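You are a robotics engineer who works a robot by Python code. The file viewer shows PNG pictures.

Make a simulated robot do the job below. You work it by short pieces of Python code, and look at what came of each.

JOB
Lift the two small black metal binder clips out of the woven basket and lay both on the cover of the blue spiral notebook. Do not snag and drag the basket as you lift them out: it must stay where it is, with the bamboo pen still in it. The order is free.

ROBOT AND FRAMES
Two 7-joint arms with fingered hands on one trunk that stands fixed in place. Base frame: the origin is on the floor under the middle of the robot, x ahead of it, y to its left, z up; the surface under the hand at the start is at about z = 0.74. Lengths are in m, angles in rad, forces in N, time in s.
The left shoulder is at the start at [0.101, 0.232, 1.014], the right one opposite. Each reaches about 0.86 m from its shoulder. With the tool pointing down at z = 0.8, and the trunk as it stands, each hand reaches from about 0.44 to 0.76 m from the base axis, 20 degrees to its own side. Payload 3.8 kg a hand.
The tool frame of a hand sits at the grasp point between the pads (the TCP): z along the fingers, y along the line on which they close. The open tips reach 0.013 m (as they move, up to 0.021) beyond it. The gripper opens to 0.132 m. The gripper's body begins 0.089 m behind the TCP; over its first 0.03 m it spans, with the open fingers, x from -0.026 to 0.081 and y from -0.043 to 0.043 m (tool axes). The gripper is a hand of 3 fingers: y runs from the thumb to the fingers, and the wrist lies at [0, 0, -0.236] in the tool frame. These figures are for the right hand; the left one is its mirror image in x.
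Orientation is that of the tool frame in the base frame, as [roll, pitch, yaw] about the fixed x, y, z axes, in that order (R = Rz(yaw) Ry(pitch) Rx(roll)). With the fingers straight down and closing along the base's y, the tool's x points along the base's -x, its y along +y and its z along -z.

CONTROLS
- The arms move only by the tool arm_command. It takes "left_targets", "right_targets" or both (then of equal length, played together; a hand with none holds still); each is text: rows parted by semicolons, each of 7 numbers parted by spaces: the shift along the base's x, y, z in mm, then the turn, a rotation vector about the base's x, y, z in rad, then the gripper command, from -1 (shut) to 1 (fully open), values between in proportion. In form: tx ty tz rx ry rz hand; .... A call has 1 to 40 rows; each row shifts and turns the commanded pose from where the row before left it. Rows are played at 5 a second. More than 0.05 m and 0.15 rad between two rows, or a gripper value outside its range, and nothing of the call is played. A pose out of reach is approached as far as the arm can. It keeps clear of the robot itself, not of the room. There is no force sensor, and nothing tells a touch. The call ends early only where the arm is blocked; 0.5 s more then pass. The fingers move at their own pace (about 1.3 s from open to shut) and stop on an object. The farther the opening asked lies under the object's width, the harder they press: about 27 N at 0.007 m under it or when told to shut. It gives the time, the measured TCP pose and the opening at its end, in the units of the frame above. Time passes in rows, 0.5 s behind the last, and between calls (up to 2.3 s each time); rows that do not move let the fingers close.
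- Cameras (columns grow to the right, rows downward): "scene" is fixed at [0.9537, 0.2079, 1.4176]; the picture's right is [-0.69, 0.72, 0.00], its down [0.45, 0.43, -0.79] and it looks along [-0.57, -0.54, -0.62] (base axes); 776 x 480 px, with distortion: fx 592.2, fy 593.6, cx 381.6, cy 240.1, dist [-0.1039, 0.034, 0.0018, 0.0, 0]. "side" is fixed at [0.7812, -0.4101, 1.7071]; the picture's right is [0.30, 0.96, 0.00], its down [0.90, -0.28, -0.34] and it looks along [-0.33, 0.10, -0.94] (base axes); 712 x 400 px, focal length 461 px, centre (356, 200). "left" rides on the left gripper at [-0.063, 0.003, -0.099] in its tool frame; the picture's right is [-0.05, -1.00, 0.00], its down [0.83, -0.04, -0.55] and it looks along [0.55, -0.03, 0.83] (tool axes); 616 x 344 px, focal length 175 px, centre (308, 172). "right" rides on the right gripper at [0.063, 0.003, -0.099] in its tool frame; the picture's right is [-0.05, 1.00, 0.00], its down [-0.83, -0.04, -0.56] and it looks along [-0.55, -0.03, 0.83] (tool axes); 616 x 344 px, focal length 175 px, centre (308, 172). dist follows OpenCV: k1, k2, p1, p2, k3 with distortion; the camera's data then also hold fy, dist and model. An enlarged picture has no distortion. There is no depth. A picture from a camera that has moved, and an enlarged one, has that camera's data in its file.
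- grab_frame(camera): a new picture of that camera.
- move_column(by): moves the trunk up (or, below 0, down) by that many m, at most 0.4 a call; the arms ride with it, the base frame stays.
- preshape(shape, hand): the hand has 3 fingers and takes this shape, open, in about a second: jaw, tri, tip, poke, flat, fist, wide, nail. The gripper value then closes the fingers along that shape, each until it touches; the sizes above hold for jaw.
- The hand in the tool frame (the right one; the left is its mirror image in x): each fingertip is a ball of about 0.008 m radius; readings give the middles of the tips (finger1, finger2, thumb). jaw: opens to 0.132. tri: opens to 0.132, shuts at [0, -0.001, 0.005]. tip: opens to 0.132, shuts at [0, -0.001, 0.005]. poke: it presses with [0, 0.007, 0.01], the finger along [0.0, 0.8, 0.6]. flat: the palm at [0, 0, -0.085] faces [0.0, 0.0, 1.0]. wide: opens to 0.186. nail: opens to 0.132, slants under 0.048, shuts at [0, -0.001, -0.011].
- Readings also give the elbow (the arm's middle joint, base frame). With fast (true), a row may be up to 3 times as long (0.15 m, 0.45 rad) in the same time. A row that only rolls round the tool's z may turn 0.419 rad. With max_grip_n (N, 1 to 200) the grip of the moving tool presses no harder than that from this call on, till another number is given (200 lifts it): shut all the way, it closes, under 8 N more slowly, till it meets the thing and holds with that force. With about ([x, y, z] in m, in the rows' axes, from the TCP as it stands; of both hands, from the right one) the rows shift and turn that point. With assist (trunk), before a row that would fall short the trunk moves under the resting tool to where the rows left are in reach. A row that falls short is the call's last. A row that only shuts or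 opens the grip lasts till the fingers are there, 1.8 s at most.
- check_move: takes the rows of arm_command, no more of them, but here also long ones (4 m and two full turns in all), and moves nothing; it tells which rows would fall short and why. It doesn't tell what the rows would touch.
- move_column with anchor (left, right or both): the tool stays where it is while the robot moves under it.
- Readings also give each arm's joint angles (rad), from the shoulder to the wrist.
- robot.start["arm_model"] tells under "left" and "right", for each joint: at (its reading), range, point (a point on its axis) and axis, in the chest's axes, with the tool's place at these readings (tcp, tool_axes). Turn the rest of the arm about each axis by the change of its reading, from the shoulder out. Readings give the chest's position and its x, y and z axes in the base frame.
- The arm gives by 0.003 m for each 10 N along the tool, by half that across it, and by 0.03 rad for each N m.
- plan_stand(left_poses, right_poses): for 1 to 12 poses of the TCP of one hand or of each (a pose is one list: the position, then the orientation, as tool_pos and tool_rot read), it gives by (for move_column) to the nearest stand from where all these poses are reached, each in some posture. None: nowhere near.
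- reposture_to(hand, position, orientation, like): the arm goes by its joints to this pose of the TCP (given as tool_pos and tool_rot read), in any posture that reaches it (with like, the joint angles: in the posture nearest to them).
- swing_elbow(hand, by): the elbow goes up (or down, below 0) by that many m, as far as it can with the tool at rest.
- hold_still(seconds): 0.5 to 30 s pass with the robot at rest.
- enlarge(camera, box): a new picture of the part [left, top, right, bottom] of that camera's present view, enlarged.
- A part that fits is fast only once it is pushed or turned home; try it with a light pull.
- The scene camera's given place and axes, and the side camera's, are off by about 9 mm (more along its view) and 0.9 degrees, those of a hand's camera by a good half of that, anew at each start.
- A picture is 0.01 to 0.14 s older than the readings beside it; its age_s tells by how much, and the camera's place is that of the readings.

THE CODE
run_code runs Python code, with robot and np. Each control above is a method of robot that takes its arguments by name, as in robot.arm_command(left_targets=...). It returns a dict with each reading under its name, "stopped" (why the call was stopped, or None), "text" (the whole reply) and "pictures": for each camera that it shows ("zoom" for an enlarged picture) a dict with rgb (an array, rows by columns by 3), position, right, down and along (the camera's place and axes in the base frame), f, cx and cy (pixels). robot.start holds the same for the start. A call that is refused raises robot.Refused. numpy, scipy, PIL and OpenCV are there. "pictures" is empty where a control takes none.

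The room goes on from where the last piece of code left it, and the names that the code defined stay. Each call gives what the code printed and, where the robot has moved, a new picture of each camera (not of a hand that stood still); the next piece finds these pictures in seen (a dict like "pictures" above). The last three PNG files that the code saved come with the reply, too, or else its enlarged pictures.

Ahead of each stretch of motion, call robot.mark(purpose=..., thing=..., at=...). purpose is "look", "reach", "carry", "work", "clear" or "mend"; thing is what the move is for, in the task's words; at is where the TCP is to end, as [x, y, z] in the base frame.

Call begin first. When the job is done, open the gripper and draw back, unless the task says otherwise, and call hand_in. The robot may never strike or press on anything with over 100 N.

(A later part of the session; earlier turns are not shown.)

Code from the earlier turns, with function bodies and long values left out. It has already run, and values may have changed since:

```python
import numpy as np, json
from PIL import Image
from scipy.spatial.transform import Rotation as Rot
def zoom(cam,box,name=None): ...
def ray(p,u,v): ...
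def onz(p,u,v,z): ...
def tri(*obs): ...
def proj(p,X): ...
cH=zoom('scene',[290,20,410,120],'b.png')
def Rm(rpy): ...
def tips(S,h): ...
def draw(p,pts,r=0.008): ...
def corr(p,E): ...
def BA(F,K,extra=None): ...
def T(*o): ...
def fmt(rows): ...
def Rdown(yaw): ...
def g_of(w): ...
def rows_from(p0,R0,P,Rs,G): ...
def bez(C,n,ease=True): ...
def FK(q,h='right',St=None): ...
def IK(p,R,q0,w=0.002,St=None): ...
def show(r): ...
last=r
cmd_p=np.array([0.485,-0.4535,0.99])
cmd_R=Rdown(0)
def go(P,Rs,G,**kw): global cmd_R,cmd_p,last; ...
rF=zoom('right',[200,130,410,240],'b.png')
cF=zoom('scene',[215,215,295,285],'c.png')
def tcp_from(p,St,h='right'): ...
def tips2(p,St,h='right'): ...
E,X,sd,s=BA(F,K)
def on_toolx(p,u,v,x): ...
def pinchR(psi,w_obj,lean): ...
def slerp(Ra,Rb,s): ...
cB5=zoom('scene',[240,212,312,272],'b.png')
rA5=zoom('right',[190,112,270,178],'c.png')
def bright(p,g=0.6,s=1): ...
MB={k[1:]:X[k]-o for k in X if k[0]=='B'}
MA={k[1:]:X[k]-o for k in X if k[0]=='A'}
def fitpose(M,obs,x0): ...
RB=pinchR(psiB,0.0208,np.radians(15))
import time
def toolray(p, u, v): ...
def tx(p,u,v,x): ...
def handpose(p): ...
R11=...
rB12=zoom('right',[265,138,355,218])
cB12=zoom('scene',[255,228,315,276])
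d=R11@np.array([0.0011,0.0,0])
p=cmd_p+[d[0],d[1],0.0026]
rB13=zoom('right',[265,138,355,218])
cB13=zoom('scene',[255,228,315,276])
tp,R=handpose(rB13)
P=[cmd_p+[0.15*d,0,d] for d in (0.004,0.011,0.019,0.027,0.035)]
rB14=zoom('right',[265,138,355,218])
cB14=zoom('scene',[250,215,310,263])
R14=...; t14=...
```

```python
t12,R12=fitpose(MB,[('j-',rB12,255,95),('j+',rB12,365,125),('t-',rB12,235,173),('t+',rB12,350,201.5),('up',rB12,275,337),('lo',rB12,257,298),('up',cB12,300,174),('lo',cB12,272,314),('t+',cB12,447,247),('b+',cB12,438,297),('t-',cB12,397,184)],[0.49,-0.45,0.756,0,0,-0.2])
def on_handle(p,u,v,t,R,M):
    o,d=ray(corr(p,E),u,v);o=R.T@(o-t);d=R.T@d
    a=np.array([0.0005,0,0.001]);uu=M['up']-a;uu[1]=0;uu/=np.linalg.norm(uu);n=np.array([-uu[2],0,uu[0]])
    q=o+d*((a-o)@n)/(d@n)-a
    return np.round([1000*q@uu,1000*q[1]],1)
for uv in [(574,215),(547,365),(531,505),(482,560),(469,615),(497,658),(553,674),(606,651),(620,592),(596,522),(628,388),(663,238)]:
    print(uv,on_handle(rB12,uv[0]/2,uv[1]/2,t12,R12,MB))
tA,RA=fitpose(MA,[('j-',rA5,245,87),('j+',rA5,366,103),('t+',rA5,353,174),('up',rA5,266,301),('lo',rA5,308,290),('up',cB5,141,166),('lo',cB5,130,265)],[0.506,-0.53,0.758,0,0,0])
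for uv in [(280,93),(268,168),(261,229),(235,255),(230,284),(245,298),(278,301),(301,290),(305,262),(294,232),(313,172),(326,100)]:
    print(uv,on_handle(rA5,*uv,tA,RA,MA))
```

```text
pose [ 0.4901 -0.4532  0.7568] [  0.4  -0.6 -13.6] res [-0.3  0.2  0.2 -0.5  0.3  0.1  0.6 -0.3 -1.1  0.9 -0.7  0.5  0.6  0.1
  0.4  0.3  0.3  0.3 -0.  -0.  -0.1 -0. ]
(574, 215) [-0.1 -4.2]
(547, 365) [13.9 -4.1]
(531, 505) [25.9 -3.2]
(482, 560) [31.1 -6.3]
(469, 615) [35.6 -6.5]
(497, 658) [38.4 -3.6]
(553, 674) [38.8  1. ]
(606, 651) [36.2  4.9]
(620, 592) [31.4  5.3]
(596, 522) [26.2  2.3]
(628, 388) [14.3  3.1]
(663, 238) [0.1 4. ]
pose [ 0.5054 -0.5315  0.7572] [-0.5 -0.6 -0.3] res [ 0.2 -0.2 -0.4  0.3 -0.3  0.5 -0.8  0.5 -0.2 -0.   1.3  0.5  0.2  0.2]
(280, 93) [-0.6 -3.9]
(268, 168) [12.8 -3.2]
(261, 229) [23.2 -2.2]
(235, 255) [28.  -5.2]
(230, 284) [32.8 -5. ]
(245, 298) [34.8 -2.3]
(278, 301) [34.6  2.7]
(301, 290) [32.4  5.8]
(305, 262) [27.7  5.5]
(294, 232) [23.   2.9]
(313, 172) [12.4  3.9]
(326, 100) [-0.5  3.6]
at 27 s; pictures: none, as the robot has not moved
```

```python
src=r'''
import numpy as np
from scipy.spatial.transform import Rotation as Rot
HB=np.array([(0,4.1),(14,3.6),(26,2.75),(31.3,5.8),(36,5.7),(38.7,2.4)])
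def clip_model(sc=1.0,kind='wire',rw=0.6):
    tri=np.array([(-0.6,-0.4),(15,-1.5),(11.9,7.9)])*sc;hw=10.4*sc
    path=np.vstack([HB,HB[::-1]*[1,-1]])*sc
    parts=[]
    for a,ang in (((0.3,0.9),np.radians(38)),((0.3,-1.3),np.radians(-1.0))):
        u=np.array([np.cos(ang),0,np.sin(ang)]);o=np.array([a[0],0,a[1]])*sc
        parts.append((o,u,np.array([o+u*t+[0,y,0] for t,y in path])))
    hull=np.array([(0,4.1),(31.3,5.8),(36,5.7),(38.7,2.4),(38.7,-2.4),(36,-5.7),(31.3,-5.8),(0,-4.1)])*sc
    return dict(tri=tri,hw=hw,parts=parts,hull=hull,kind=kind,rw=rw,com=np.array([12.5,0,4.2])*sc,sc=sc)
def poly_closest(P,V):
    A=V;B=np.roll(V,-1,0);d=B-A
    t=np.clip(((P[:,None]-A)*d).sum(2)/(d*d).sum(1),0,1);Q=A+t[...,None]*d
    D=((P[:,None]-Q)**2).sum(2);i=D.argmin(1);C=Q[np.arange(len(P)),i]
    cr=d[:,0]*(P[:,None,1]-A[:,1])-d[:,1]*(P[:,None,0]-A[:,0])
    ins=(cr>=0).all(1)|(cr<=0).all(1)
    return np.where(ins[:,None],P,C)
def closest(M,P):
    out=[]
    c=poly_closest(P[:,[0,2]],M['tri']);out.append((np.c_[c[:,0],np.clip(P[:,1],-M['hw'],M['hw']),c[:,1]],0.))
    if M['kind']=='none': return out
    for o,u,pts in M['parts']:
        if M['kind']=='plate':
            c=poly_closest(np.c_[(P-o)@u,P[:,1]],M['hull']);out.append((o+c[:,:1]*u+c[:,1:]*[0,1,0],M['rw']))
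        else:
            A=pts[:-1];d=pts[1:]-A
            t=np.clip(((P[:,None]-A)*d).sum(2)/(d*d).sum(1),0,1);Q=A+t[...,None]*d;D=((P[:,None]-Q)**2).sum(2)
            for sl in (slice(0,2),slice(2,5),slice(5,6),slice(6,9),slice(9,11)):
                i=D[:,sl].argmin(1);out.append((Q[:,sl][np.arange(len(P)),i],M['rw']))
    return out
LS=np.array([0,2,4.5,8,12,17,24.,32,40])
def hand(y):
    P=[];r=[]
    for k,(x,yy) in enumerate(zip((12.,-11.8,0.),y)):
        if k<2: s=np.radians(42-(yy-4)*.22);sg=1;z=5;R=8;s2=np.radians(26)
        else: s=np.radians(28-(-yy-7)*.35);sg=-1;z=4;R=9;s2=np.radians(33)
        a=np.minimum(LS,24);b=LS-a
        P.append(np.c_[np.full(len(LS),x),yy+sg*(a*np.sin(s)+b*np.sin(s2)),z-a*np.cos(s)-b*np.cos(s2)]);r.append(R+(LS>=24)*1.2)
    return np.vstack(P),np.concatenate(r)
def skew(a): return np.array([[0,-a[2],a[1]],[a[2],0,-a[0]],[-a[1],a[0],0]])
def sim(M,traj,T,F=3.,mu=1.,muf=.5,creep=10.,k=4.,dt=.002,w0=10.,log=None):
    m=3e-6*M['sc']**3;I=np.diag([60,140,130.])*m*M['sc']**2
    fp=[np.array([s,y*M['hw'],z]) for s,z in M['tri'] for y in(-1,1)]
    if M['kind']!='none':
        for o,u,pts in M['parts']: fp+=[pts[i] for i in (0,3,5,6,8,11)]
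    fp=np.array(fp);fr=np.r_[np.zeros(6),np.full(len(fp)-6,M['rw'])];fz=(fp[:,2]-fr).min()
    x=M['com'].copy();R=np.eye(3);v=np.zeros(6);yf=np.array([8+w0/2]*2);lim=np.array([3.7,5.7]);Pp=None;n=len(LS)
    for it in range(int(T/dt)):
        t=it*dt;tp,Rh,w=traj(t)
        yt=-(yf.max()+1.5)
        Pl,rad=hand([yf[0],yf[1],yt]);P=tp+Pl@Rh.T
        V=np.zeros_like(P) if Pp is None else (P-Pp)/dt;Pp=P
        Pc=(P-x)@R+M['com'];con=[]
        for C,r0 in closest(M,Pc):
            d=C-Pc;L=np.linalg.norm(d,axis=1)+1e-9;pen=rad+r0-L
            for f in range(3):
                i=f*n+pen[f*n:(f+1)*n].argmax()
                if pen[i]>0: nn=R@(d[i]/L[i]);con.append((R@(C[i]-M['com'])-nn*r0,nn,pen[i],V[i],mu,f))
        W=(fp-M['com'])@R.T;pen=fz-(x[2]+W[:,2]-fr)
        for i in np.where(pen>0)[0]: con.append((W[i]-[0,0,fr[i]],np.array([0,0,1.]),pen[i],np.zeros(3),muf,-1))
        Mm=np.zeros((6,6));Mm[:3,:3]=m*np.eye(3);Mm[3:,3:]=R@I@R.T
        b0=Mm@v*(1-3*dt);b0[2]-=m*9810*dt
        Js=[np.hstack([np.eye(3),-skew(c[0])]) for c in con];vn=v.copy();Ns=[k*c[2] for c in con];ff=np.zeros(2)
        act=[True]*len(con)
        for rep in range(4 if con else 1):
            A=Mm.copy();b=b0.copy()
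            for j,((rr,nn,pe,vh,mm,f),J) in enumerate(zip(con,Js)):
                if not act[j]: continue
                Tt=np.eye(3)-np.outer(nn,nn);vt=np.linalg.norm(Tt@(J@vn-vh))
                ct=min(1/creep,mm*Ns[j]/(vt+1e-6));D=(k*dt+.004)*np.outer(nn,nn)+ct*Tt
                A+=dt*J.T@D@J;b+=dt*J.T@(k*pe*nn+D@vh)
            vn=np.linalg.solve(A,b)
            for j,(c,J) in enumerate(zip(con,Js)):
                Ns[j]=max(0,k*c[2]-(k*dt+.004)*(c[1]@(J@vn-c[3])));act[j]=Ns[j]>0
        v=vn
        for c,N in zip(con,Ns):
            if c[5] in(0,1): ff[c[5]]+=-N*(c[1]@Rh[:,1])
            if c[5]==2: ff[yf.argmax()]+=0
        x=x+v[:3]*dt;R=Rot.from_rotvec(v[3:]*dt).as_matrix()@R
        tgt=np.where(w<=0,lim,8+w/2)
        yf=yf+np.clip(tgt-yf,-20*dt*np.clip(1-ff/(F/2),-1,1),40*dt) if w<=0 else yf+np.clip(tgt-yf,-40*dt,40*dt)
        if log is not None and it%50==0: log.append((round(t,2),(x-R@M['com']).round(1),np.degrees(Rot.from_matrix(R).as_euler('xyz')).round(),yf.round(1),(Rh.T@(x-tp)).round(1)))
    return x,R,yf,Rh.T@(x-tp)
def Rd(yaw): return Rot.from_euler('z',yaw).as_matrix()@np.diag([-1.,1,-1])
def trial(a):
    kind,sc,mode,lean,pt,w0,F,mu,creep=a[:9];log=[] if len(a)>9 else None
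    M=clip_model(sc,kind);Ry=Rot.from_euler('y',np.radians(lean)).as_matrix()
    if mode=='side': Rh=Ry@Rd(np.radians(19));ref=np.array([-6,-.5,4.5])
    else: Rh=Ry@Rd(np.pi/2 if mode=='ii' else -np.pi/2);ref=np.array([0,-7.2,4.])
    p0=np.array(pt,float)-Rh@ref
    def traj(t):
        u=np.clip((t-1.0)/1.0,0,1);s=np.clip((t-2)/1.5,0,1)
        return p0+[0,60*(1-np.cos(np.pi*s)),25*(1-np.cos(np.pi*u))],Rh,(w0 if t<.1 else 0)
    x,R,yf,rel=sim(M,traj,3.8,F=F,mu=mu,creep=creep,w0=w0,log=log)
    return (x[2]>30,rel.round(1),yf.round(1),np.degrees(Rot.from_matrix(R).as_euler('xyz')).round(),log)
'''
open('clipsim.py','w').write(src)
import importlib,sys,os
sys.path.insert(0,os.getcwd())
import clipsim;importlib.reload(clipsim)
print(os.cpu_count())
t0=time.time()
for a in [('wire',1,'side',15,(11,0,7.8),30,3,1,10,1),('wire',1,'ii',22,(27.6,0,11.5),8,3,1,10,1)]:
    r=clipsim.trial(a);print(a,r[:4],time.time()-t0)
    for l in r[4][::2]: print(l)
```

```text
2
('wire', 1, 'side', 15, (11, 0, 7.8), 30, 3, 1, 10, 1) (np.False_, array([  32.3, -108.1,   60.8]), array([3.7, 5.7]), array([  0.,  -1., -10.])) 4.804716110229492
(0.0, array([ 0.,  0., -0.]), array([ 0., -0.,  0.]), array([23., 23.]), array([-8.3, -1.3,  7.6]))
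(0.2, array([ 0. , -0. , -0.7]), array([ 0., -1., -0.]), array([21., 21.]), array([-8.3, -1.3,  8.1]))
(0.4, array([-0. ,  0.3, -0.7]), array([-0., -1., -1.]), array([17., 17.]), array([-8.4, -1.1,  8. ]))
(0.6, array([ 0.1,  0.3, -0.7]), array([-0., -1., -1.]), array([13. , 16.8]), array([-8.4, -1.1,  8.1]))
(0.8, array([ 0.1,  0.3, -0.7]), array([-0., -1., -0.]), array([ 9. , 16.7]), array([-8.5, -1.2,  8. ]))
(1.0, array([ 0.2,  0.2, -0.7]), array([-0., -1., -0.]), array([ 5. , 16.7]), array([-8.6, -1.2,  8. ]))
(1.2, array([-0.7,  0.1,  5.6]), array([-1.,  8., -0.]), array([ 3.7, 16.7]), array([-8.4, -1.1,  8.6]))
(1.4, array([-1.8,  0.2, 22.6]), array([-1., 31., -1.]), array([ 3.7, 16.5]), array([-7.4, -0.9,  9.7]))
(1.6, array([-1.7,  0.2, 36.7]), array([-2., 30., -1.]), array([ 3.7, 16.2]), array([-7.8, -1. , 10.6]))
(1.8, array([-1.7,  0.6, 48.3]), array([-3., 32., -3.]), array([ 3.7, 15.4]), array([-8.1, -1.1, 11.9]))
(2.0, array([-8.8,  7.5, 12. ]), array([-24.,  12., -17.]), array([ 3.7, 12.8]), array([-12.4,   2.9,  49.3]))
(2.2, array([-17. ,   7.8,  -0.5]), array([  2.,  -1., -10.]), array([3.7, 8.8]), array([-4.9,  0.2, 60.6]))
(2.4, array([-16.9,   7.9,  -0.7]), array([  0.,  -1., -10.]), array([3.7, 5.7]), array([ -0.3, -13.4,  60.8]))
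(2.6, array([-16.9,   7.9,  -0.7]), array([  0.,  -1., -10.]), array([3.7, 5.7]), array([  6.7, -33.9,  60.8]))
(2.8, array([-16.9,   7.9,  -0.7]), array([  0.,  -1., -10.]), array([3.7, 5.7]), array([ 14.8, -57.3,  60.8]))
(3.0, array([-16.9,   7.9,  -0.7]), array([  0.,  -1., -10.]), array([3.7, 5.7]), array([ 22.5, -79.8,  60.8]))
(3.2, array([-16.9,   7.9,  -0.7]), array([  0.,  -1., -10.]), array([3.7, 5.7]), array([ 28.6, -97.3,  60.8]))
(3.4, array([-16.9,   7.9,  -0.7]), array([  0.,  -1., -10.]), array([3.7, 5.7]), array([  31.9, -106.9,   60.8]))
(3.6, array([-16.9,   7.9,  -0.7]), array([  0.,  -1., -10.]), array([3.7, 5.7]), array([  32.3, -108.1,   60.8]))
('wire', 1, 'ii', 22, (27.6, 0, 11.5), 8, 3, 1, 10, 1) (np.True_, array([ 0.7, -0.2, 20.1]), array([3.7, 5.7]), array([ -4., -20.,   1.])) 8.75957441329956
(0.0, array([ 0.,  0., -0.]), array([ 0., -0.,  0.]), array([12., 12.]), array([ 0. ,  4.1, 16.5]))
(0.2, array([ 0. , -0. , -0.7]), array([ 0., -1., -0.]), array([10., 10.]), array([ 0. ,  3.9, 16.9]))
(0.4, array([-0. ,  0. , -0.7]), array([-0., -2.,  0.]), array([6., 6.]), array([ 0. ,  4.2, 16.7]))
(0.6, array([-0. ,  0. , -0.7]), array([-0., -3.,  0.]), array([3.7, 5.7]), array([ 0. ,  4.3, 16.6]))
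(0.8, array([-0.1,  0. , -0.7]), array([-0., -3.,  0.]), array([3.7, 5.7]), array([ 0. ,  4.3, 16.6]))
(1.0, array([-0.1,  0. , -0.7]), array([-0., -3.,  0.]), array([3.7, 5.7]), array([ 0. ,  4.3, 16.6]))
(1.2, array([ 0.3, -0.1, -0.7]), array([-0., -9.,  1.]), array([3.7, 5.7]), array([-0.1,  3.1, 20. ]))
(1.4, array([ 1.8, -0.3, 10.3]), array([ -1., -13.,   1.]), array([3.7, 5.7]), array([-0. ,  1.9, 20.3]))
(1.6, array([ 2.1, -0.4, 25.5]), array([ -1., -14.,   1.]), array([3.7, 5.7]), array([ 0.1,  1.7, 20.2]))
(1.8, array([ 2.7, -0.5, 37.6]), array([ -1., -15.,   1.]), array([3.7, 5.7]), array([ 0.2,  1.2, 20.2]))
(2.0, array([ 3.4, -0.6, 41.8]), array([ -2., -17.,   1.]), array([3.7, 5.7]), array([ 0.2,  0.7, 20.2]))
(2.2, array([ 3.6,  4.3, 41.7]), array([ -2., -17.,   2.]), array([3.7, 5.7]), array([ 0.4,  0.5, 20.2]))
(2.4, array([ 3.8, 18.7, 41.6]), array([ -3., -17.,   2.]), array([3.7, 5.7]), array([ 0.5,  0.4, 20.2]))
(2.6, array([ 3.9, 40.2, 41.5]), array([ -3., -18.,   3.]), array([3.7, 5.7]), array([ 0.6,  0.3, 20.2]))
(2.8, array([ 4.1, 64.9, 41.4]), array([ -3., -18.,   3.]), array([3.7, 5.7]), array([ 0.6,  0.2, 20.2]))
(3.0, array([ 4.2, 88.6, 41.3]), array([ -3., -18.,   2.]), array([3.7, 5.7]), array([ 0.7,  0.1, 20.2]))
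(3.2, array([  4.4, 107.2,  41.2]), array([ -4., -19.,   2.]), array([3.7, 5.7]), array([ 0.7, -0. , 20.1]))
(3.4, array([  4.6, 117.5,  41.1]), array([ -4., -19.,   1.]), array([3.7, 5.7]), array([ 0.7, -0.1, 20.1]))
(3.6, array([  4.7, 118.8,  41. ]), array([ -4., -19.,   1.]), array([3.7, 5.7]), array([ 0.7, -0.2, 20.1]))
at 27 s; pictures: none, as the robot has not moved
```

```python
import subprocess,pickle
open('sweep.py','w').write('''
import os
os.environ["OMP_NUM_THREADS"]="1";os.environ["OPENBLAS_NUM_THREADS"]="1"
import pickle,clipsim
from multiprocessing import Pool
if __name__=="__main__":
    A=pickle.load(open("jobs.pk","rb"))
    with Pool(2) as p: R=p.map(clipsim.trial,A,chunksize=1)
    pickle.dump(R,open("res.pk","wb"))
''')
def sweep(A):
    pickle.dump(A,open('jobs.pk','wb'));subprocess.run([sys.executable,'sweep.py'],check=True)
    R=pickle.load(open('res.pk','rb'))
    for a,r in zip(A,R): print(a,'HELD' if r[0] else 'lost',r[1],r[2],r[3])
A=[]
for kind in ('wire','plate'):
    for pt in [(27.6,0,11.5),(27.6,2,11.5),(30,0,10),(30,0,13),(26,0,9.5),(32,-1.5,14)]:
        A.append((kind,1,'ii',20,pt,10,3,1,10))
    for pt in [(26,0,10.5),(28,1.5,12)]:
        A.append((kind,.905,'ii',20,pt,10,3,1,10))
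    A.append((kind,1,'ii',20,(28,1,11),10,3,.5,30));A.append((kind,.905,'ii',20,(26,1,10.5),10,3,.5,30))
    A.append((kind,1,'ii',20,(28,1,11),10,10,1,10));A.append((kind,1,'ii',10,(28,1,11),10,3,1,10))
t0=time.time();sweep(A);print(time.time()-t0)
```

```text
('wire', 1, 'ii', 20, (27.6, 0, 11.5), 10, 3, 1, 10) HELD [ 0.7 -0.2 20.1] [3.7 5.7] [ -4. -21.   1.]
('wire', 1, 'ii', 20, (27.6, 2, 11.5), 10, 3, 1, 10) HELD [ 1.1 -0.4 20. ] [3.7 5.7] [ -4. -22.   3.]
('wire', 1, 'ii', 20, (30, 0, 10), 10, 3, 1, 10) HELD [ 0.5 -0.4 19.9] [3.7 5.7] [ -2. -22.   3.]
('wire', 1, 'ii', 20, (30, 0, 13), 10, 3, 1, 10) HELD [-0.2 -1.8 19.1] [3.7 5.7] [ -0. -28.   2.]
('wire', 1, 'ii', 20, (26, 0, 9.5), 10, 3, 1, 10) HELD [ 0.2 -2.5 18.7] [3.7 5.7] [ -1. -31.   3.]
('wire', 1, 'ii', 20, (32, -1.5, 14), 10, 3, 1, 10) HELD [ 0.4 -2.6 18.9] [3.7 5.7] [ -3. -31.   0.]
('wire', 0.905, 'ii', 20, (26, 0, 10.5), 10, 3, 1, 10) HELD [ 0.5  0.3 19.1] [3.7 5.7] [ -3. -21.   2.]
('wire', 0.905, 'ii', 20, (28, 1.5, 12), 10, 3, 1, 10) HELD [ 1.5 -0.6 18.7] [3.7 5.7] [ -5. -24.   6.]
('wire', 1, 'ii', 20, (28, 1, 11), 10, 3, 0.5, 30) HELD [ 0.8 -0.3 20.1] [3.7 5.7] [ -4. -22.   1.]
('wire', 0.905, 'ii', 20, (26, 1, 10.5), 10, 3, 0.5, 30) HELD [ 0.7  0.5 19.3] [3.7 5.7] [ -4. -20.   1.]
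('wire', 1, 'ii', 20, (28, 1, 11), 10, 10, 1, 10) HELD [ 0.7 -0.4 19.9] [3.7 5.7] [ -3. -22.   3.]
('wire', 1, 'ii', 10, (28, 1, 11), 10, 3, 1, 10) HELD [ 0.7 -1.4 20.1] [3.7 5.7] [-10. -43.  62.]
('plate', 1, 'ii', 20, (27.6, 0, 11.5), 10, 3, 1, 10) HELD [-1.6 -3.5 16. ] [3.7 5.7] [  2. -37. -38.]
('plate', 1, 'ii', 20, (27.6, 2, 11.5), 10, 3, 1, 10) HELD [-2.  -1.4 15.5] [4.4 5.7] [ 13. -37.  26.]
('plate', 1, 'ii', 20, (30, 0, 10), 10, 3, 1, 10) HELD [-1.5 -3.4 15.7] [3.7 5.7] [  1. -36. -34.]
('plate', 1, 'ii', 20, (30, 0, 13), 10, 3, 1, 10) HELD [-1.4 -3.5 16.7] [3.7 5.7] [  4. -40. -47.]
('plate', 1, 'ii', 20, (26, 0, 9.5), 10, 3, 1, 10) HELD [-0.1 -2.6 15.6] [3.7 5.7] [ -5. -36. -27.]
('plate', 1, 'ii', 20, (32, -1.5, 14), 10, 3, 1, 10) HELD [-2.2 -4.5 19.2] [3.7 5.7] [  7. -40. -49.]
('plate', 0.905, 'ii', 20, (26, 0, 10.5), 10, 3, 1, 10) HELD [ 1.2 -1.  16.6] [3.7 5.7] [-12. -32. -17.]
('plate', 0.905, 'ii', 20, (28, 1.5, 12), 10, 3, 1, 10) HELD [-3.3  2.5 15.4] [3.7 5.7] [ 21. -36.  30.]
('plate', 1, 'ii', 20, (28, 1, 11), 10, 3, 0.5, 30) lost [103.5 -24.1  58.8] [3.7 5.7] [ -0.  -1. 103.]
('plate', 0.905, 'ii', 20, (26, 1, 10.5), 10, 3, 0.5, 30) lost [109.3 -24.5  58.5] [3.7 5.7] [-0. -1. 84.]
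('plate', 1, 'ii', 20, (28, 1, 11), 10, 10, 1, 10) HELD [-3.5  2.9 15.2] [3.7 5.7] [ 20. -37.  37.]
('plate', 1, 'ii', 10, (28, 1, 11), 10, 3, 1, 10) HELD [-1.8 -1.4 15.4] [4.5 5.7] [  7. -45.  29.]
73.82333540916443
at 27 s; pictures: none, as the robot has not moved
```

```python
def neckR(psi,lean): return Rot.from_euler('z',psi).as_matrix()@Rot.from_euler('y',lean).as_matrix()@Rdown(np.pi/2)
def Rz(a): return Rot.from_euler('z',a).as_matrix()
uH=np.array([np.cos(np.radians(38)),0,np.sin(np.radians(38))])
TH=np.array([0,-0.0072,0.004])
psiB=np.radians(-35.1);tB=np.array([0.496,-0.4499,0.7560])
for lean in (20,25):
    L=np.radians(lean)
    RB=neckR(psiB,L);gB=tB+Rz(psiB)@np.array([0.0285,0,0.012])-RB@TH
    RAg=neckR(0,L);gA=np.array([0.5054,-0.5315,0.7575])+np.array([0.0265,0,0.0108])-RAg@TH
    RN=neckR(np.radians(-10),L)
    W=[gB+[0.015,-0.01,0.05],gB,gB+[0,0,0.16],(0.54,-0.3,0.93),(0.535,-0.08,0.80),(0.535,-0.08,0.762),(0.55,-0.08,0.80),(0.54,-0.3,0.93),gA+[0.02,0,0.16],gA+[0.02,0,0.02],gA,gA+[0,0.02,0.16]]
    RR=[RB,RB,RB,RN,RN,RN,RN,RN,RAg,RAg,RAg,RAg]
    print(lean,gB,gA,robot.check_move(right_targets=fmt(rows_from(cmd_p,cmd_R,W,RR,[-1]*len(W))))['text'])
    q=np.array(last['right_joint angles'])
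    for w,R in zip(W,RR):
        q,e=IK(np.array(w),R,q,St=last);print('  ',np.round(w,3),q.round(2),round(e,4),FK(q,St=last)[2][3].round(3))
```

```text
20 [ 0.5149 -0.4632  0.7742] [ 0.5265 -0.5315  0.7745] every row is in reach
right fingertips at the last pose, as now bent (base frame): [[0.521, -0.524, 0.93], [0.519, -0.5, 0.931], [0.532, -0.512, 0.928]]
   [ 0.53  -0.473  0.824] [ 1.83  1.45 -1.22  1.01 -1.25  1.87  0.65] 0.0001 [ 0.298 -0.491  1.038]
   [ 0.515 -0.463  0.774] [ 1.72  1.49 -1.23  1.15 -1.21  1.73  0.7 ] 0.0 [ 0.283 -0.503  1.025]
   [ 0.515 -0.463  0.934] [ 2.27  1.5  -1.56  1.02 -1.12  2.01  0.69] 0.0001 [ 0.288 -0.484  1.103]
   [ 0.54 -0.3   0.93] [ 2.31  1.25 -1.52  1.23 -1.08  1.96  0.72] 0.0 [ 0.346 -0.426  1.109]
   [ 0.535 -0.08   0.8  ] [ 2.17  0.82 -1.53  1.29 -1.08  1.61  1.09] 0.0 [ 0.414 -0.314  1.053]
   [ 0.535 -0.08   0.762] [ 2.12  0.8  -1.55  1.29 -1.11  1.55  1.07] 0.0 [ 0.416 -0.312  1.034]
   [ 0.55 -0.08  0.8 ] [ 2.17  0.78 -1.53  1.2  -1.08  1.64  1.04] 0.0 [ 0.417 -0.302  1.05 ]
   [ 0.54 -0.3   0.93] [ 2.3   1.25 -1.5   1.23 -1.08  1.97  0.72] 0.0 [ 0.346 -0.426  1.107]
   [ 0.547 -0.532  0.935] [ 2.37  1.17 -2.11  0.4  -1.08  2.01 -0.38] 0.0005 [ 0.358 -0.409  1.107]
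   [ 0.547 -0.532  0.795] [ 2.17  1.26 -2.09  0.69 -1.    1.69 -0.23] 0.0 [ 0.346 -0.441  1.064]
   [ 0.527 -0.532  0.775] [ 2.18  1.35 -2.1   0.88 -1.02  1.61 -0.15] 0.0 [ 0.326 -0.461  1.07 ]
   [ 0.527 -0.511  0.935] [ 2.5   1.35 -2.1   0.8  -1.1   1.95 -0.14] 0.0 [ 0.317 -0.446  1.132]
25 [ 0.5154 -0.4635  0.7747] [ 0.5271 -0.5315  0.775 ] right hand would fall short: row 9 (row 9: joint 3, 6 at its end (1 is at the shoulder); short by 0.035 m and 0.017 rad; another posture of the arm reaches the last pose; with assist the robot looks for a place from which the rows are in reach)
right fingertips at the last pose, as now bent (base frame): [[0.521, -0.524, 0.931], [0.519, -0.5, 0.932], [0.532, -0.512, 0.928]]
   [ 0.53  -0.474  0.825] [ 1.85  1.37 -1.23  0.84 -1.25  1.96  0.57] 0.0001 [ 0.318 -0.476  1.031]
   [ 0.515 -0.464  0.775] [ 1.73  1.42 -1.23  1.01 -1.2   1.83  0.63] 0.0 [ 0.301 -0.491  1.015]
   [ 0.515 -0.464  0.935] [ 2.42  1.42 -1.92  0.87 -0.94  2.01  0.57] 0.0001 [ 0.305 -0.464  1.119]
   [ 0.54 -0.3   0.93] [ 2.45  1.18 -1.84  1.11 -0.9   1.93  0.6 ] 0.0 [ 0.352 -0.403  1.133]
   [ 0.535 -0.08   0.8  ] [ 2.3   0.77 -1.8   1.18 -0.83  1.56  0.94] 0.0 [ 0.414 -0.29   1.08 ]
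   [ 0.535 -0.08   0.762] [ 2.24  0.74 -1.82  1.17 -0.85  1.5   0.92] 0.0 [ 0.418 -0.287  1.06 ]
   [ 0.55 -0.08  0.8 ] [ 2.29  0.73 -1.8   1.08 -0.83  1.6   0.89] 0.0 [ 0.418 -0.278  1.074]
   [ 0.54 -0.3   0.93] [ 2.45  1.18 -1.83  1.11 -0.91  1.94  0.6 ] 0.0 [ 0.352 -0.403  1.132]
   [ 0.547 -0.532  0.935] [ 2.39  1.08 -2.57  0.31 -0.72  2.01 -0.47] 0.0097 [ 0.372 -0.391  1.101]
   [ 0.547 -0.532  0.795] [ 2.14  1.05 -2.5   0.37 -0.62  1.79 -0.42] 0.0 [ 0.38  -0.4    1.036]
   [ 0.527 -0.532  0.775] [ 2.25  1.16 -2.53  0.69 -0.67  1.63 -0.32] 0.0 [ 0.36  -0.422  1.068]
   [ 0.527 -0.511  0.935] [ 2.54  1.16 -2.56  0.61 -0.76  1.95 -0.32] 0.0 [ 0.347 -0.407  1.137]
at 27 s; pictures: scene, side
```

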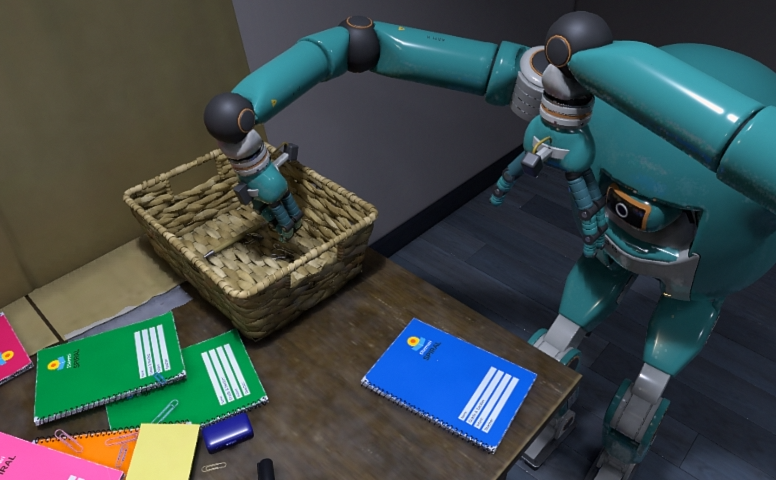

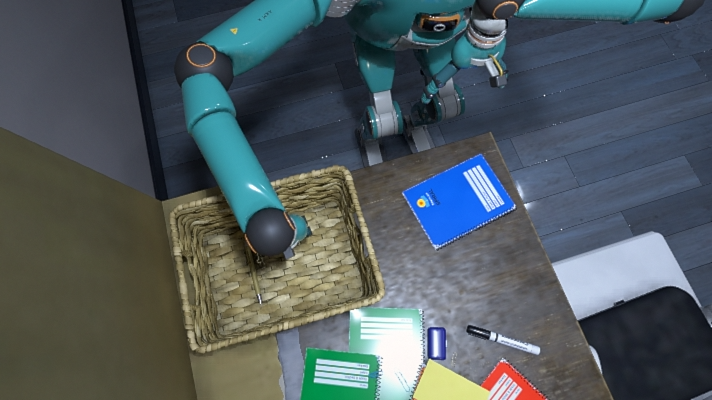

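```python
def clearance(P,Rs,ws,t,R,sc=1.0,p0=None,R0=None):
    M=clipsim.clip_model(sc);out=[]
    P=np.vstack([p0,P]);Rs=[R0]+list(Rs);ws=[ws[0]]+list(ws)
    for i in range(len(P)-1):
        m=[99,99,99]
        for s in np.linspace(0,1,6):
            p=P[i]+(P[i+1]-P[i])*s;Rh=slerp(Rs[i],Rs[i+1],[s])[0];w=1000*(ws[i]+(ws[i+1]-ws[i])*s)
            Pl,rad=clipsim.hand([8+w/2,8+w/2,-9.5-w/2]);Pc=((p-t)*1000+Pl@Rh.T)@R
            d=np.min([np.linalg.norm(C-Pc,axis=1)-rad-r0 for C,r0 in clipsim.closest(M,Pc)],axis=0).reshape(3,-1).min(1)
            m=np.minimum(m,d)
        out.append(np.round(m,1))
    return np.array(out)
L=np.radians(21);RB=neckR(psiB,L);gB=tB+Rz(psiB)@np.array([0.0285,0,0.012])-RB@TH
pre=gB+Rz(psiB)@(0.026*uH)+[0,0,0.002]
P,sv=bez([cmd_p,cmd_p+[0.012,-0.006,0.012],pre+Rz(psiB)@[0.004,0,0.024],pre],9)
Rs=slerp(cmd_R,RB,np.minimum(1,np.arange(1,10)/8));ws=[0.009]*9
print(clearance(P,Rs,ws,tB,Rz(psiB),1.0,cmd_p,cmd_R).T)
print(clearance(P,Rs,ws,tA,RA,0.905,cmd_p,cmd_R).min())
print(clearance([gB],[RB],[0.009],tB,Rz(psiB),1.0,pre,RB))
robot.mark(purpose='mend',thing='the first binder clip, to grip it anew by its wire handle',at=[float(v) for v in gB])
r=go(P,Rs,[g_of(w) for w in ws])
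rB15=zoom('right',[255,125,375,225]);rB15['cam']='right'
Image.fromarray(bright(rB15,0.6,2)).save('a.png')
cB15=zoom('scene',[245,218,310,270]);cB15['cam']='scene'
Image.fromarray(bright(cB15,0.6)).save('b.png')
for n in MB: print(n,2*proj(corr(rB15,E),t14+R14@MB[n]),proj(corr(cB15,E),t14+R14@MB[n]))
```

```text
[[33.9 33.9 32.1 28.8 24.1 18.2 12.6  8.6  6. ]
 [19.7 21.5 22.8 23.4 21.7 17.7 12.7  8.5  5.9]
 [14.7 14.6 14.6 15.2 16.8 18.5 17.5 16.  15.1]]
35.5
[[2.1 2.  2.7]]
{'stopped': None, 'clock': 28.9, 'right_tool_pos': [0.5312, -0.4741, 0.7932], 'right_tool_rot': [2.775, 0.004, -2.179], 'right_width': 0.0086, 'right_shape': 'jaw', 'right_fingertips': [[0.0122, 0.0117, 0.0052], [-0.0121, 0.0117, 0.0036], [0.0, -0.0134, 0.0031]], 'right_joint angles': [1.773, 1.412, -1.213, 0.958, -1.255, 1.838, 0.604], 'right_elbow': [0.3036, -0.4891, 1.0212], 'chest position': [0.0551, -0.0009, 1.0064]}
cmd [ 0.5318 -0.475   0.7923] err [-0.0006  0.0009  0.0009]
j- [754.2775  52.6703] [533.8657 293.773 ]
j+ [745.1969 189.4235] [543.3775 368.4682]
t- [701.07    93.7634] [467.8883 270.5794]
t+ [697.0453 237.1306] [475.9562 343.4951]
up [614.573  272.3154] [355.0494 245.0718]
lo [461.9392 183.4005] [320.8438 360.5904]
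b+ [645.5682 209.8034] [463.4329 382.7931]
b- [645.2665  70.9118] [455.1405 309.3658]
at 29 s; pictures: scene, right, side, a.png, b.png
```

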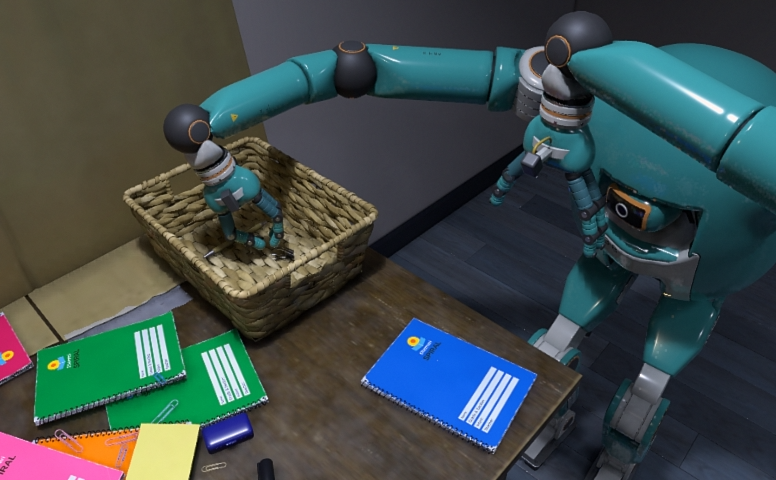

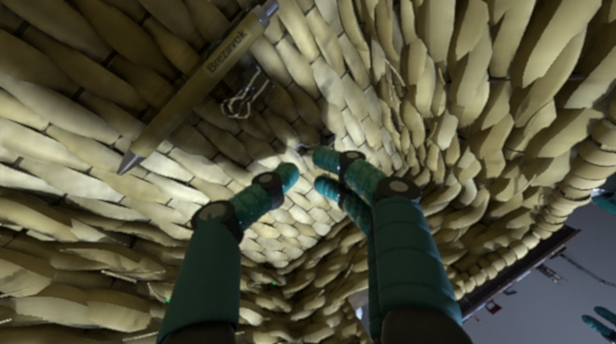

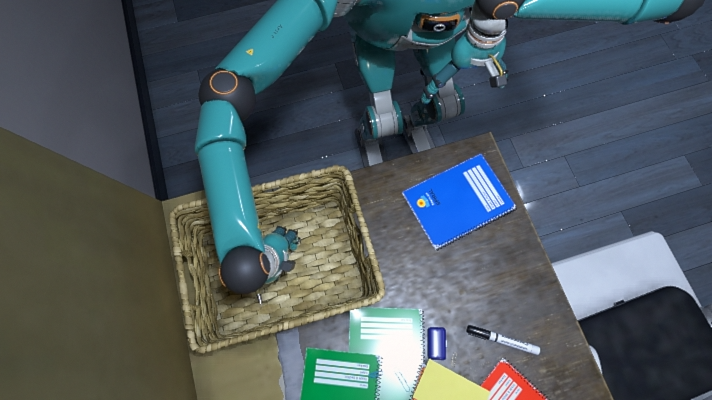

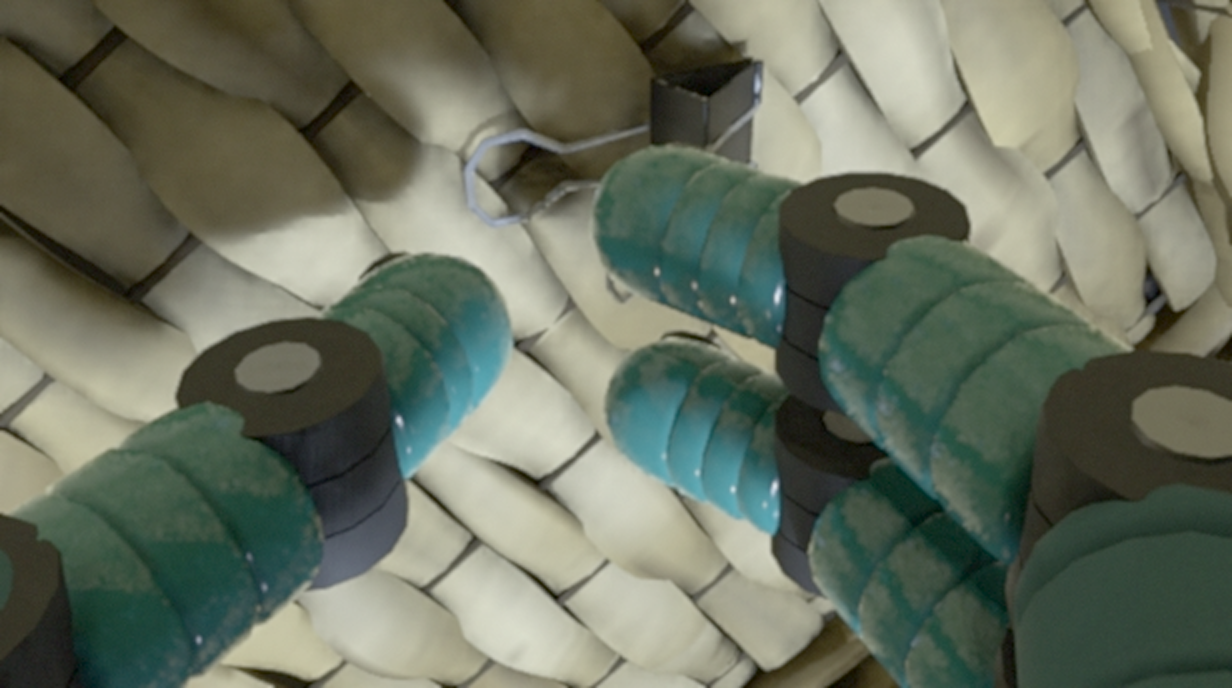

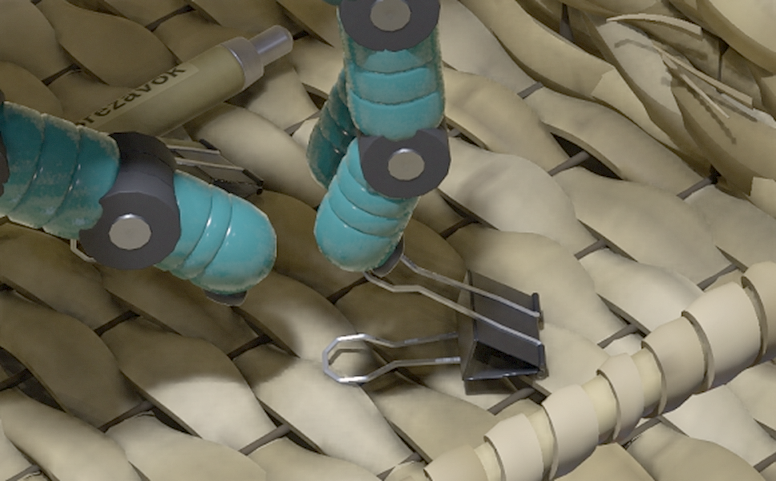

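```python
t15,R15=fitpose(MB,[('j-',rB15,381,32),('t-',rB15,354,48.5),('b-',rB15,326,40),('lo',rB15,233.5,89),('j-',cB15,537,295),('j+',cB15,544,372),('t-',cB15,469,271),('t+',cB15,476,345),('b+',cB15,465,381),('lo',cB15,324,358)],[0.496,-0.45,0.756,0,0,-0.6])
th=T((rB15,222.5,159.5),(cB15,233,251));f2=T((rB15,334,200),(cB15,357,230));print(th,f2)
print('tri',((np.array([th[0],f2[0]])-t15)@R15*1000).round(1))
print('readings',((tips(last,'right')-t15)@R15*1000).round(1))
tp,R=handpose(rB15);print('campose',((tp+np.array(last['right_fingertips'])@R.T-t15)@R15*1000).round(1))
print('planned',((cmd_p+np.array([[0.012,0.012,0.005],[-0.012,0.012,0.005],[0,-0.0135,0.004]])@RB.T-tB)@Rz(psiB)*1000).round(1))
```

```text
pose [ 0.4964 -0.4486  0.7558] [ -1.6  -1.  -37.4] res [-0.  -0.2 -0.   0.4  0.1 -0.5 -0.2  0.3  0.3 -0.  -0.1 -0.3  0.5 -0.
 -0.1 -0.1 -0.3  0.4 -0.2  0.1]
(array([ 0.5387, -0.4803,  0.7835]), [0.0008562746742865441, 0.0008562746742863441]) (array([ 0.5269, -0.4584,  0.7932]), [6.833932898958758e-05, 6.833932898962832e-05])
tri [[53.4 -0.2 26.7]
 [30.8  9.8 37.1]]
readings [[ 31.5 -12.8  35.8]
 [ 31.   11.4  38. ]
 [ 55.    0.7  28.7]]
campose [[ 31.8 -12.8  35.6]
 [ 31.4  11.4  37.9]
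 [ 55.3   0.6  28.5]]
planned [[ 30.7 -12.   36. ]
 [ 30.7  12.   36. ]
 [ 54.9  -0.   27.7]]
at 29 s; pictures: none, as the robot has not moved
```

```python
psiB=np.radians(-36.5)
gB=cmd_p+Rz(psiB)@np.array([-0.0199,0.0007,-0.0174]);RB=neckR(psiB,L)
robot.mark(purpose='reach',thing='the first binder clip, by its wire handle',at=[float(v) for v in gB])
P=[cmd_p+(gB-cmd_p)*s for s in (0.2,0.5,0.78,0.94,1.0,1.0,1.0,1.0)]
print(clearance(P[:5],[RB]*5,[0.009]*5,t15,R15,1.0,cmd_p,cmd_R).T)
r=go(P,[RB]*8,[g_of(0.009)]*6+[-1,-1],max_grip_n=3)
rB16=zoom('right',[265,135,355,215]);rB16['cam']='right'
Image.fromarray(bright(rB16,0.6,2)).save('a.png')
cB16=zoom('scene',[250,228,305,272]);cB16['cam']='scene'
Image.fromarray(bright(cB16,0.6)).save('b.png')
for n in MB: print(n,2*proj(corr(rB16,E),t15+R15@MB[n]),proj(corr(cB16,E),t15+R15@MB[n]))
print('readings',((tips(last,'right')-t15)@R15*1000).round(1))
```

```text
[[ 2.7  1.3  1.2  2.5  2.5]
 [ 2.6  1.5  1.4  2.8  3.1]
 [11.8  7.1  5.2  3.2  2.5]]
{'stopped': None, 'clock': 31.4, 'right_tool_pos': [0.5163, -0.4619, 0.7748], 'right_tool_rot': [2.772, 0.002, -2.207], 'right_width': 0.0001, 'right_shape': 'jaw', 'right_fingertips': [[0.0125, 0.0046, 0.0051], [-0.0124, 0.0076, 0.0053], [0.0002, -0.0057, 0.0036]], 'right_joint angles': [1.707, 1.471, -1.203, 1.114, -1.21, 1.758, 0.702], 'right_elbow': [0.2813, -0.4997, 1.0212], 'chest position': [0.0551, -0.0008, 1.0064]}
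cmd [ 0.5162 -0.4626  0.7749] err [ 0.0001  0.0007 -0.0001]
j- [746.2371  83.4044] [565.9158 238.8779]
j+ [738.1869 269.3374] [572.0935 328.0454]
t- [660.9902 148.3037] [486.9846 210.4246]
t+ [661.6886 343.8577] [491.3389 297.4355]
up [515.2849 421.4924] [349.1818 178.9236]
lo [318.3807 267.3024] [311.27   314.4313]
b+ [593.6798 298.2552] [477.3972 343.5437]
b- [586.6062 109.01  ] [472.7131 255.9409]
readings [[ 18.2 -11.5  15.2]
 [ 15.   13.4  16.9]
 [ 28.1   1.1  13.1]]
at 31 s; pictures: scene, right, side, a.png, b.png
```

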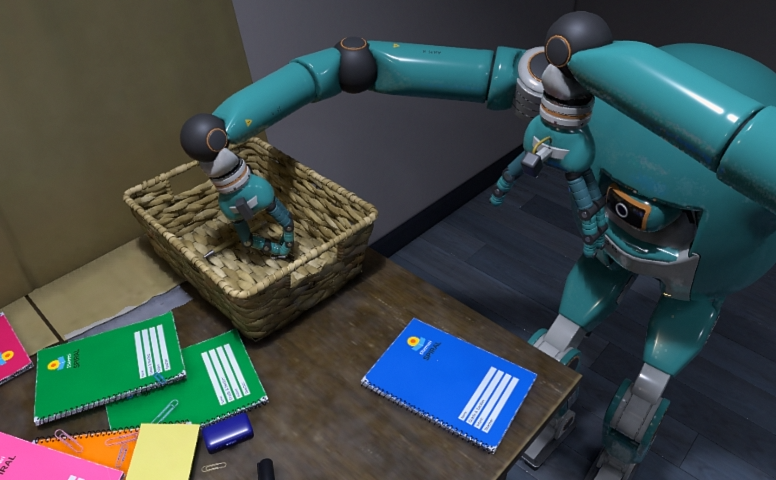

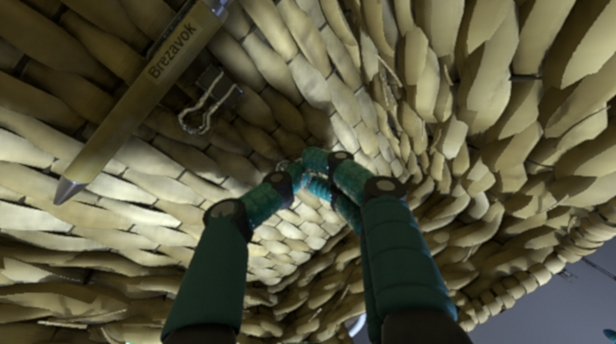

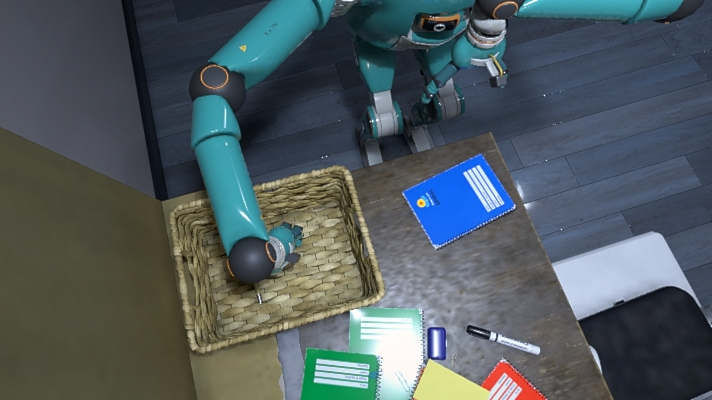

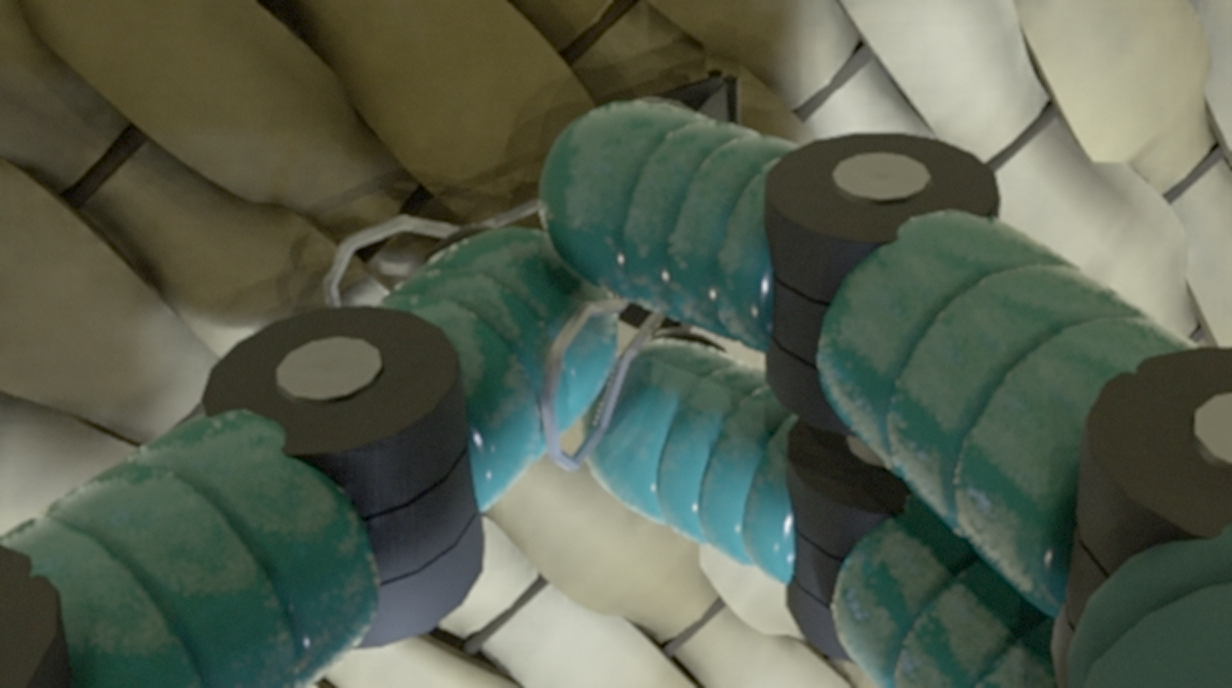

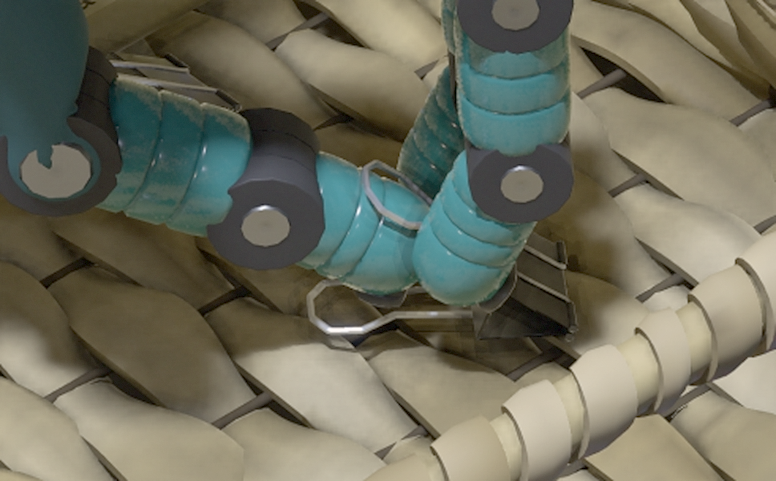

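```python
robot.mark(purpose='carry',thing='the first binder clip, to the blue notebook',at=[0.535,-0.07,0.768])
P=[cmd_p+[0,0,d] for d in (0.004,0.011,0.019,0.028,0.037,0.045)]
r=go(P,[RB]*6,[-1]*6)
rB17=zoom('right',[265,135,355,215]);rB17['cam']='right'
Image.fromarray(bright(rB17,0.6,2)).save('a.png')
cB17=zoom('scene',[245,212,305,262]);cB17['cam']='scene'
Image.fromarray(bright(cB17,0.6)).save('b.png')
```

```text
{'stopped': None, 'clock': 33.0, 'right_tool_pos': [0.5164, -0.463, 0.8201], 'right_tool_rot': [2.774, 0.002, -2.207], 'right_width': 0.0001, 'right_shape': 'jaw', 'right_fingertips': [[0.0125, 0.0046, 0.0051], [-0.0123, 0.0068, 0.0045], [-0.0005, -0.0052, 0.0045]], 'right_joint angles': [1.784, 1.487, -1.176, 1.1, -1.22, 1.861, 0.721], 'right_elbow': [0.2855, -0.501, 1.0351], 'chest position': [0.0551, -0.0008, 1.0064]}
cmd [ 0.5162 -0.4626  0.8199] err [ 0.0002 -0.0004  0.0002]
at 33 s; pictures: scene, right, side, a.png, b.png
```

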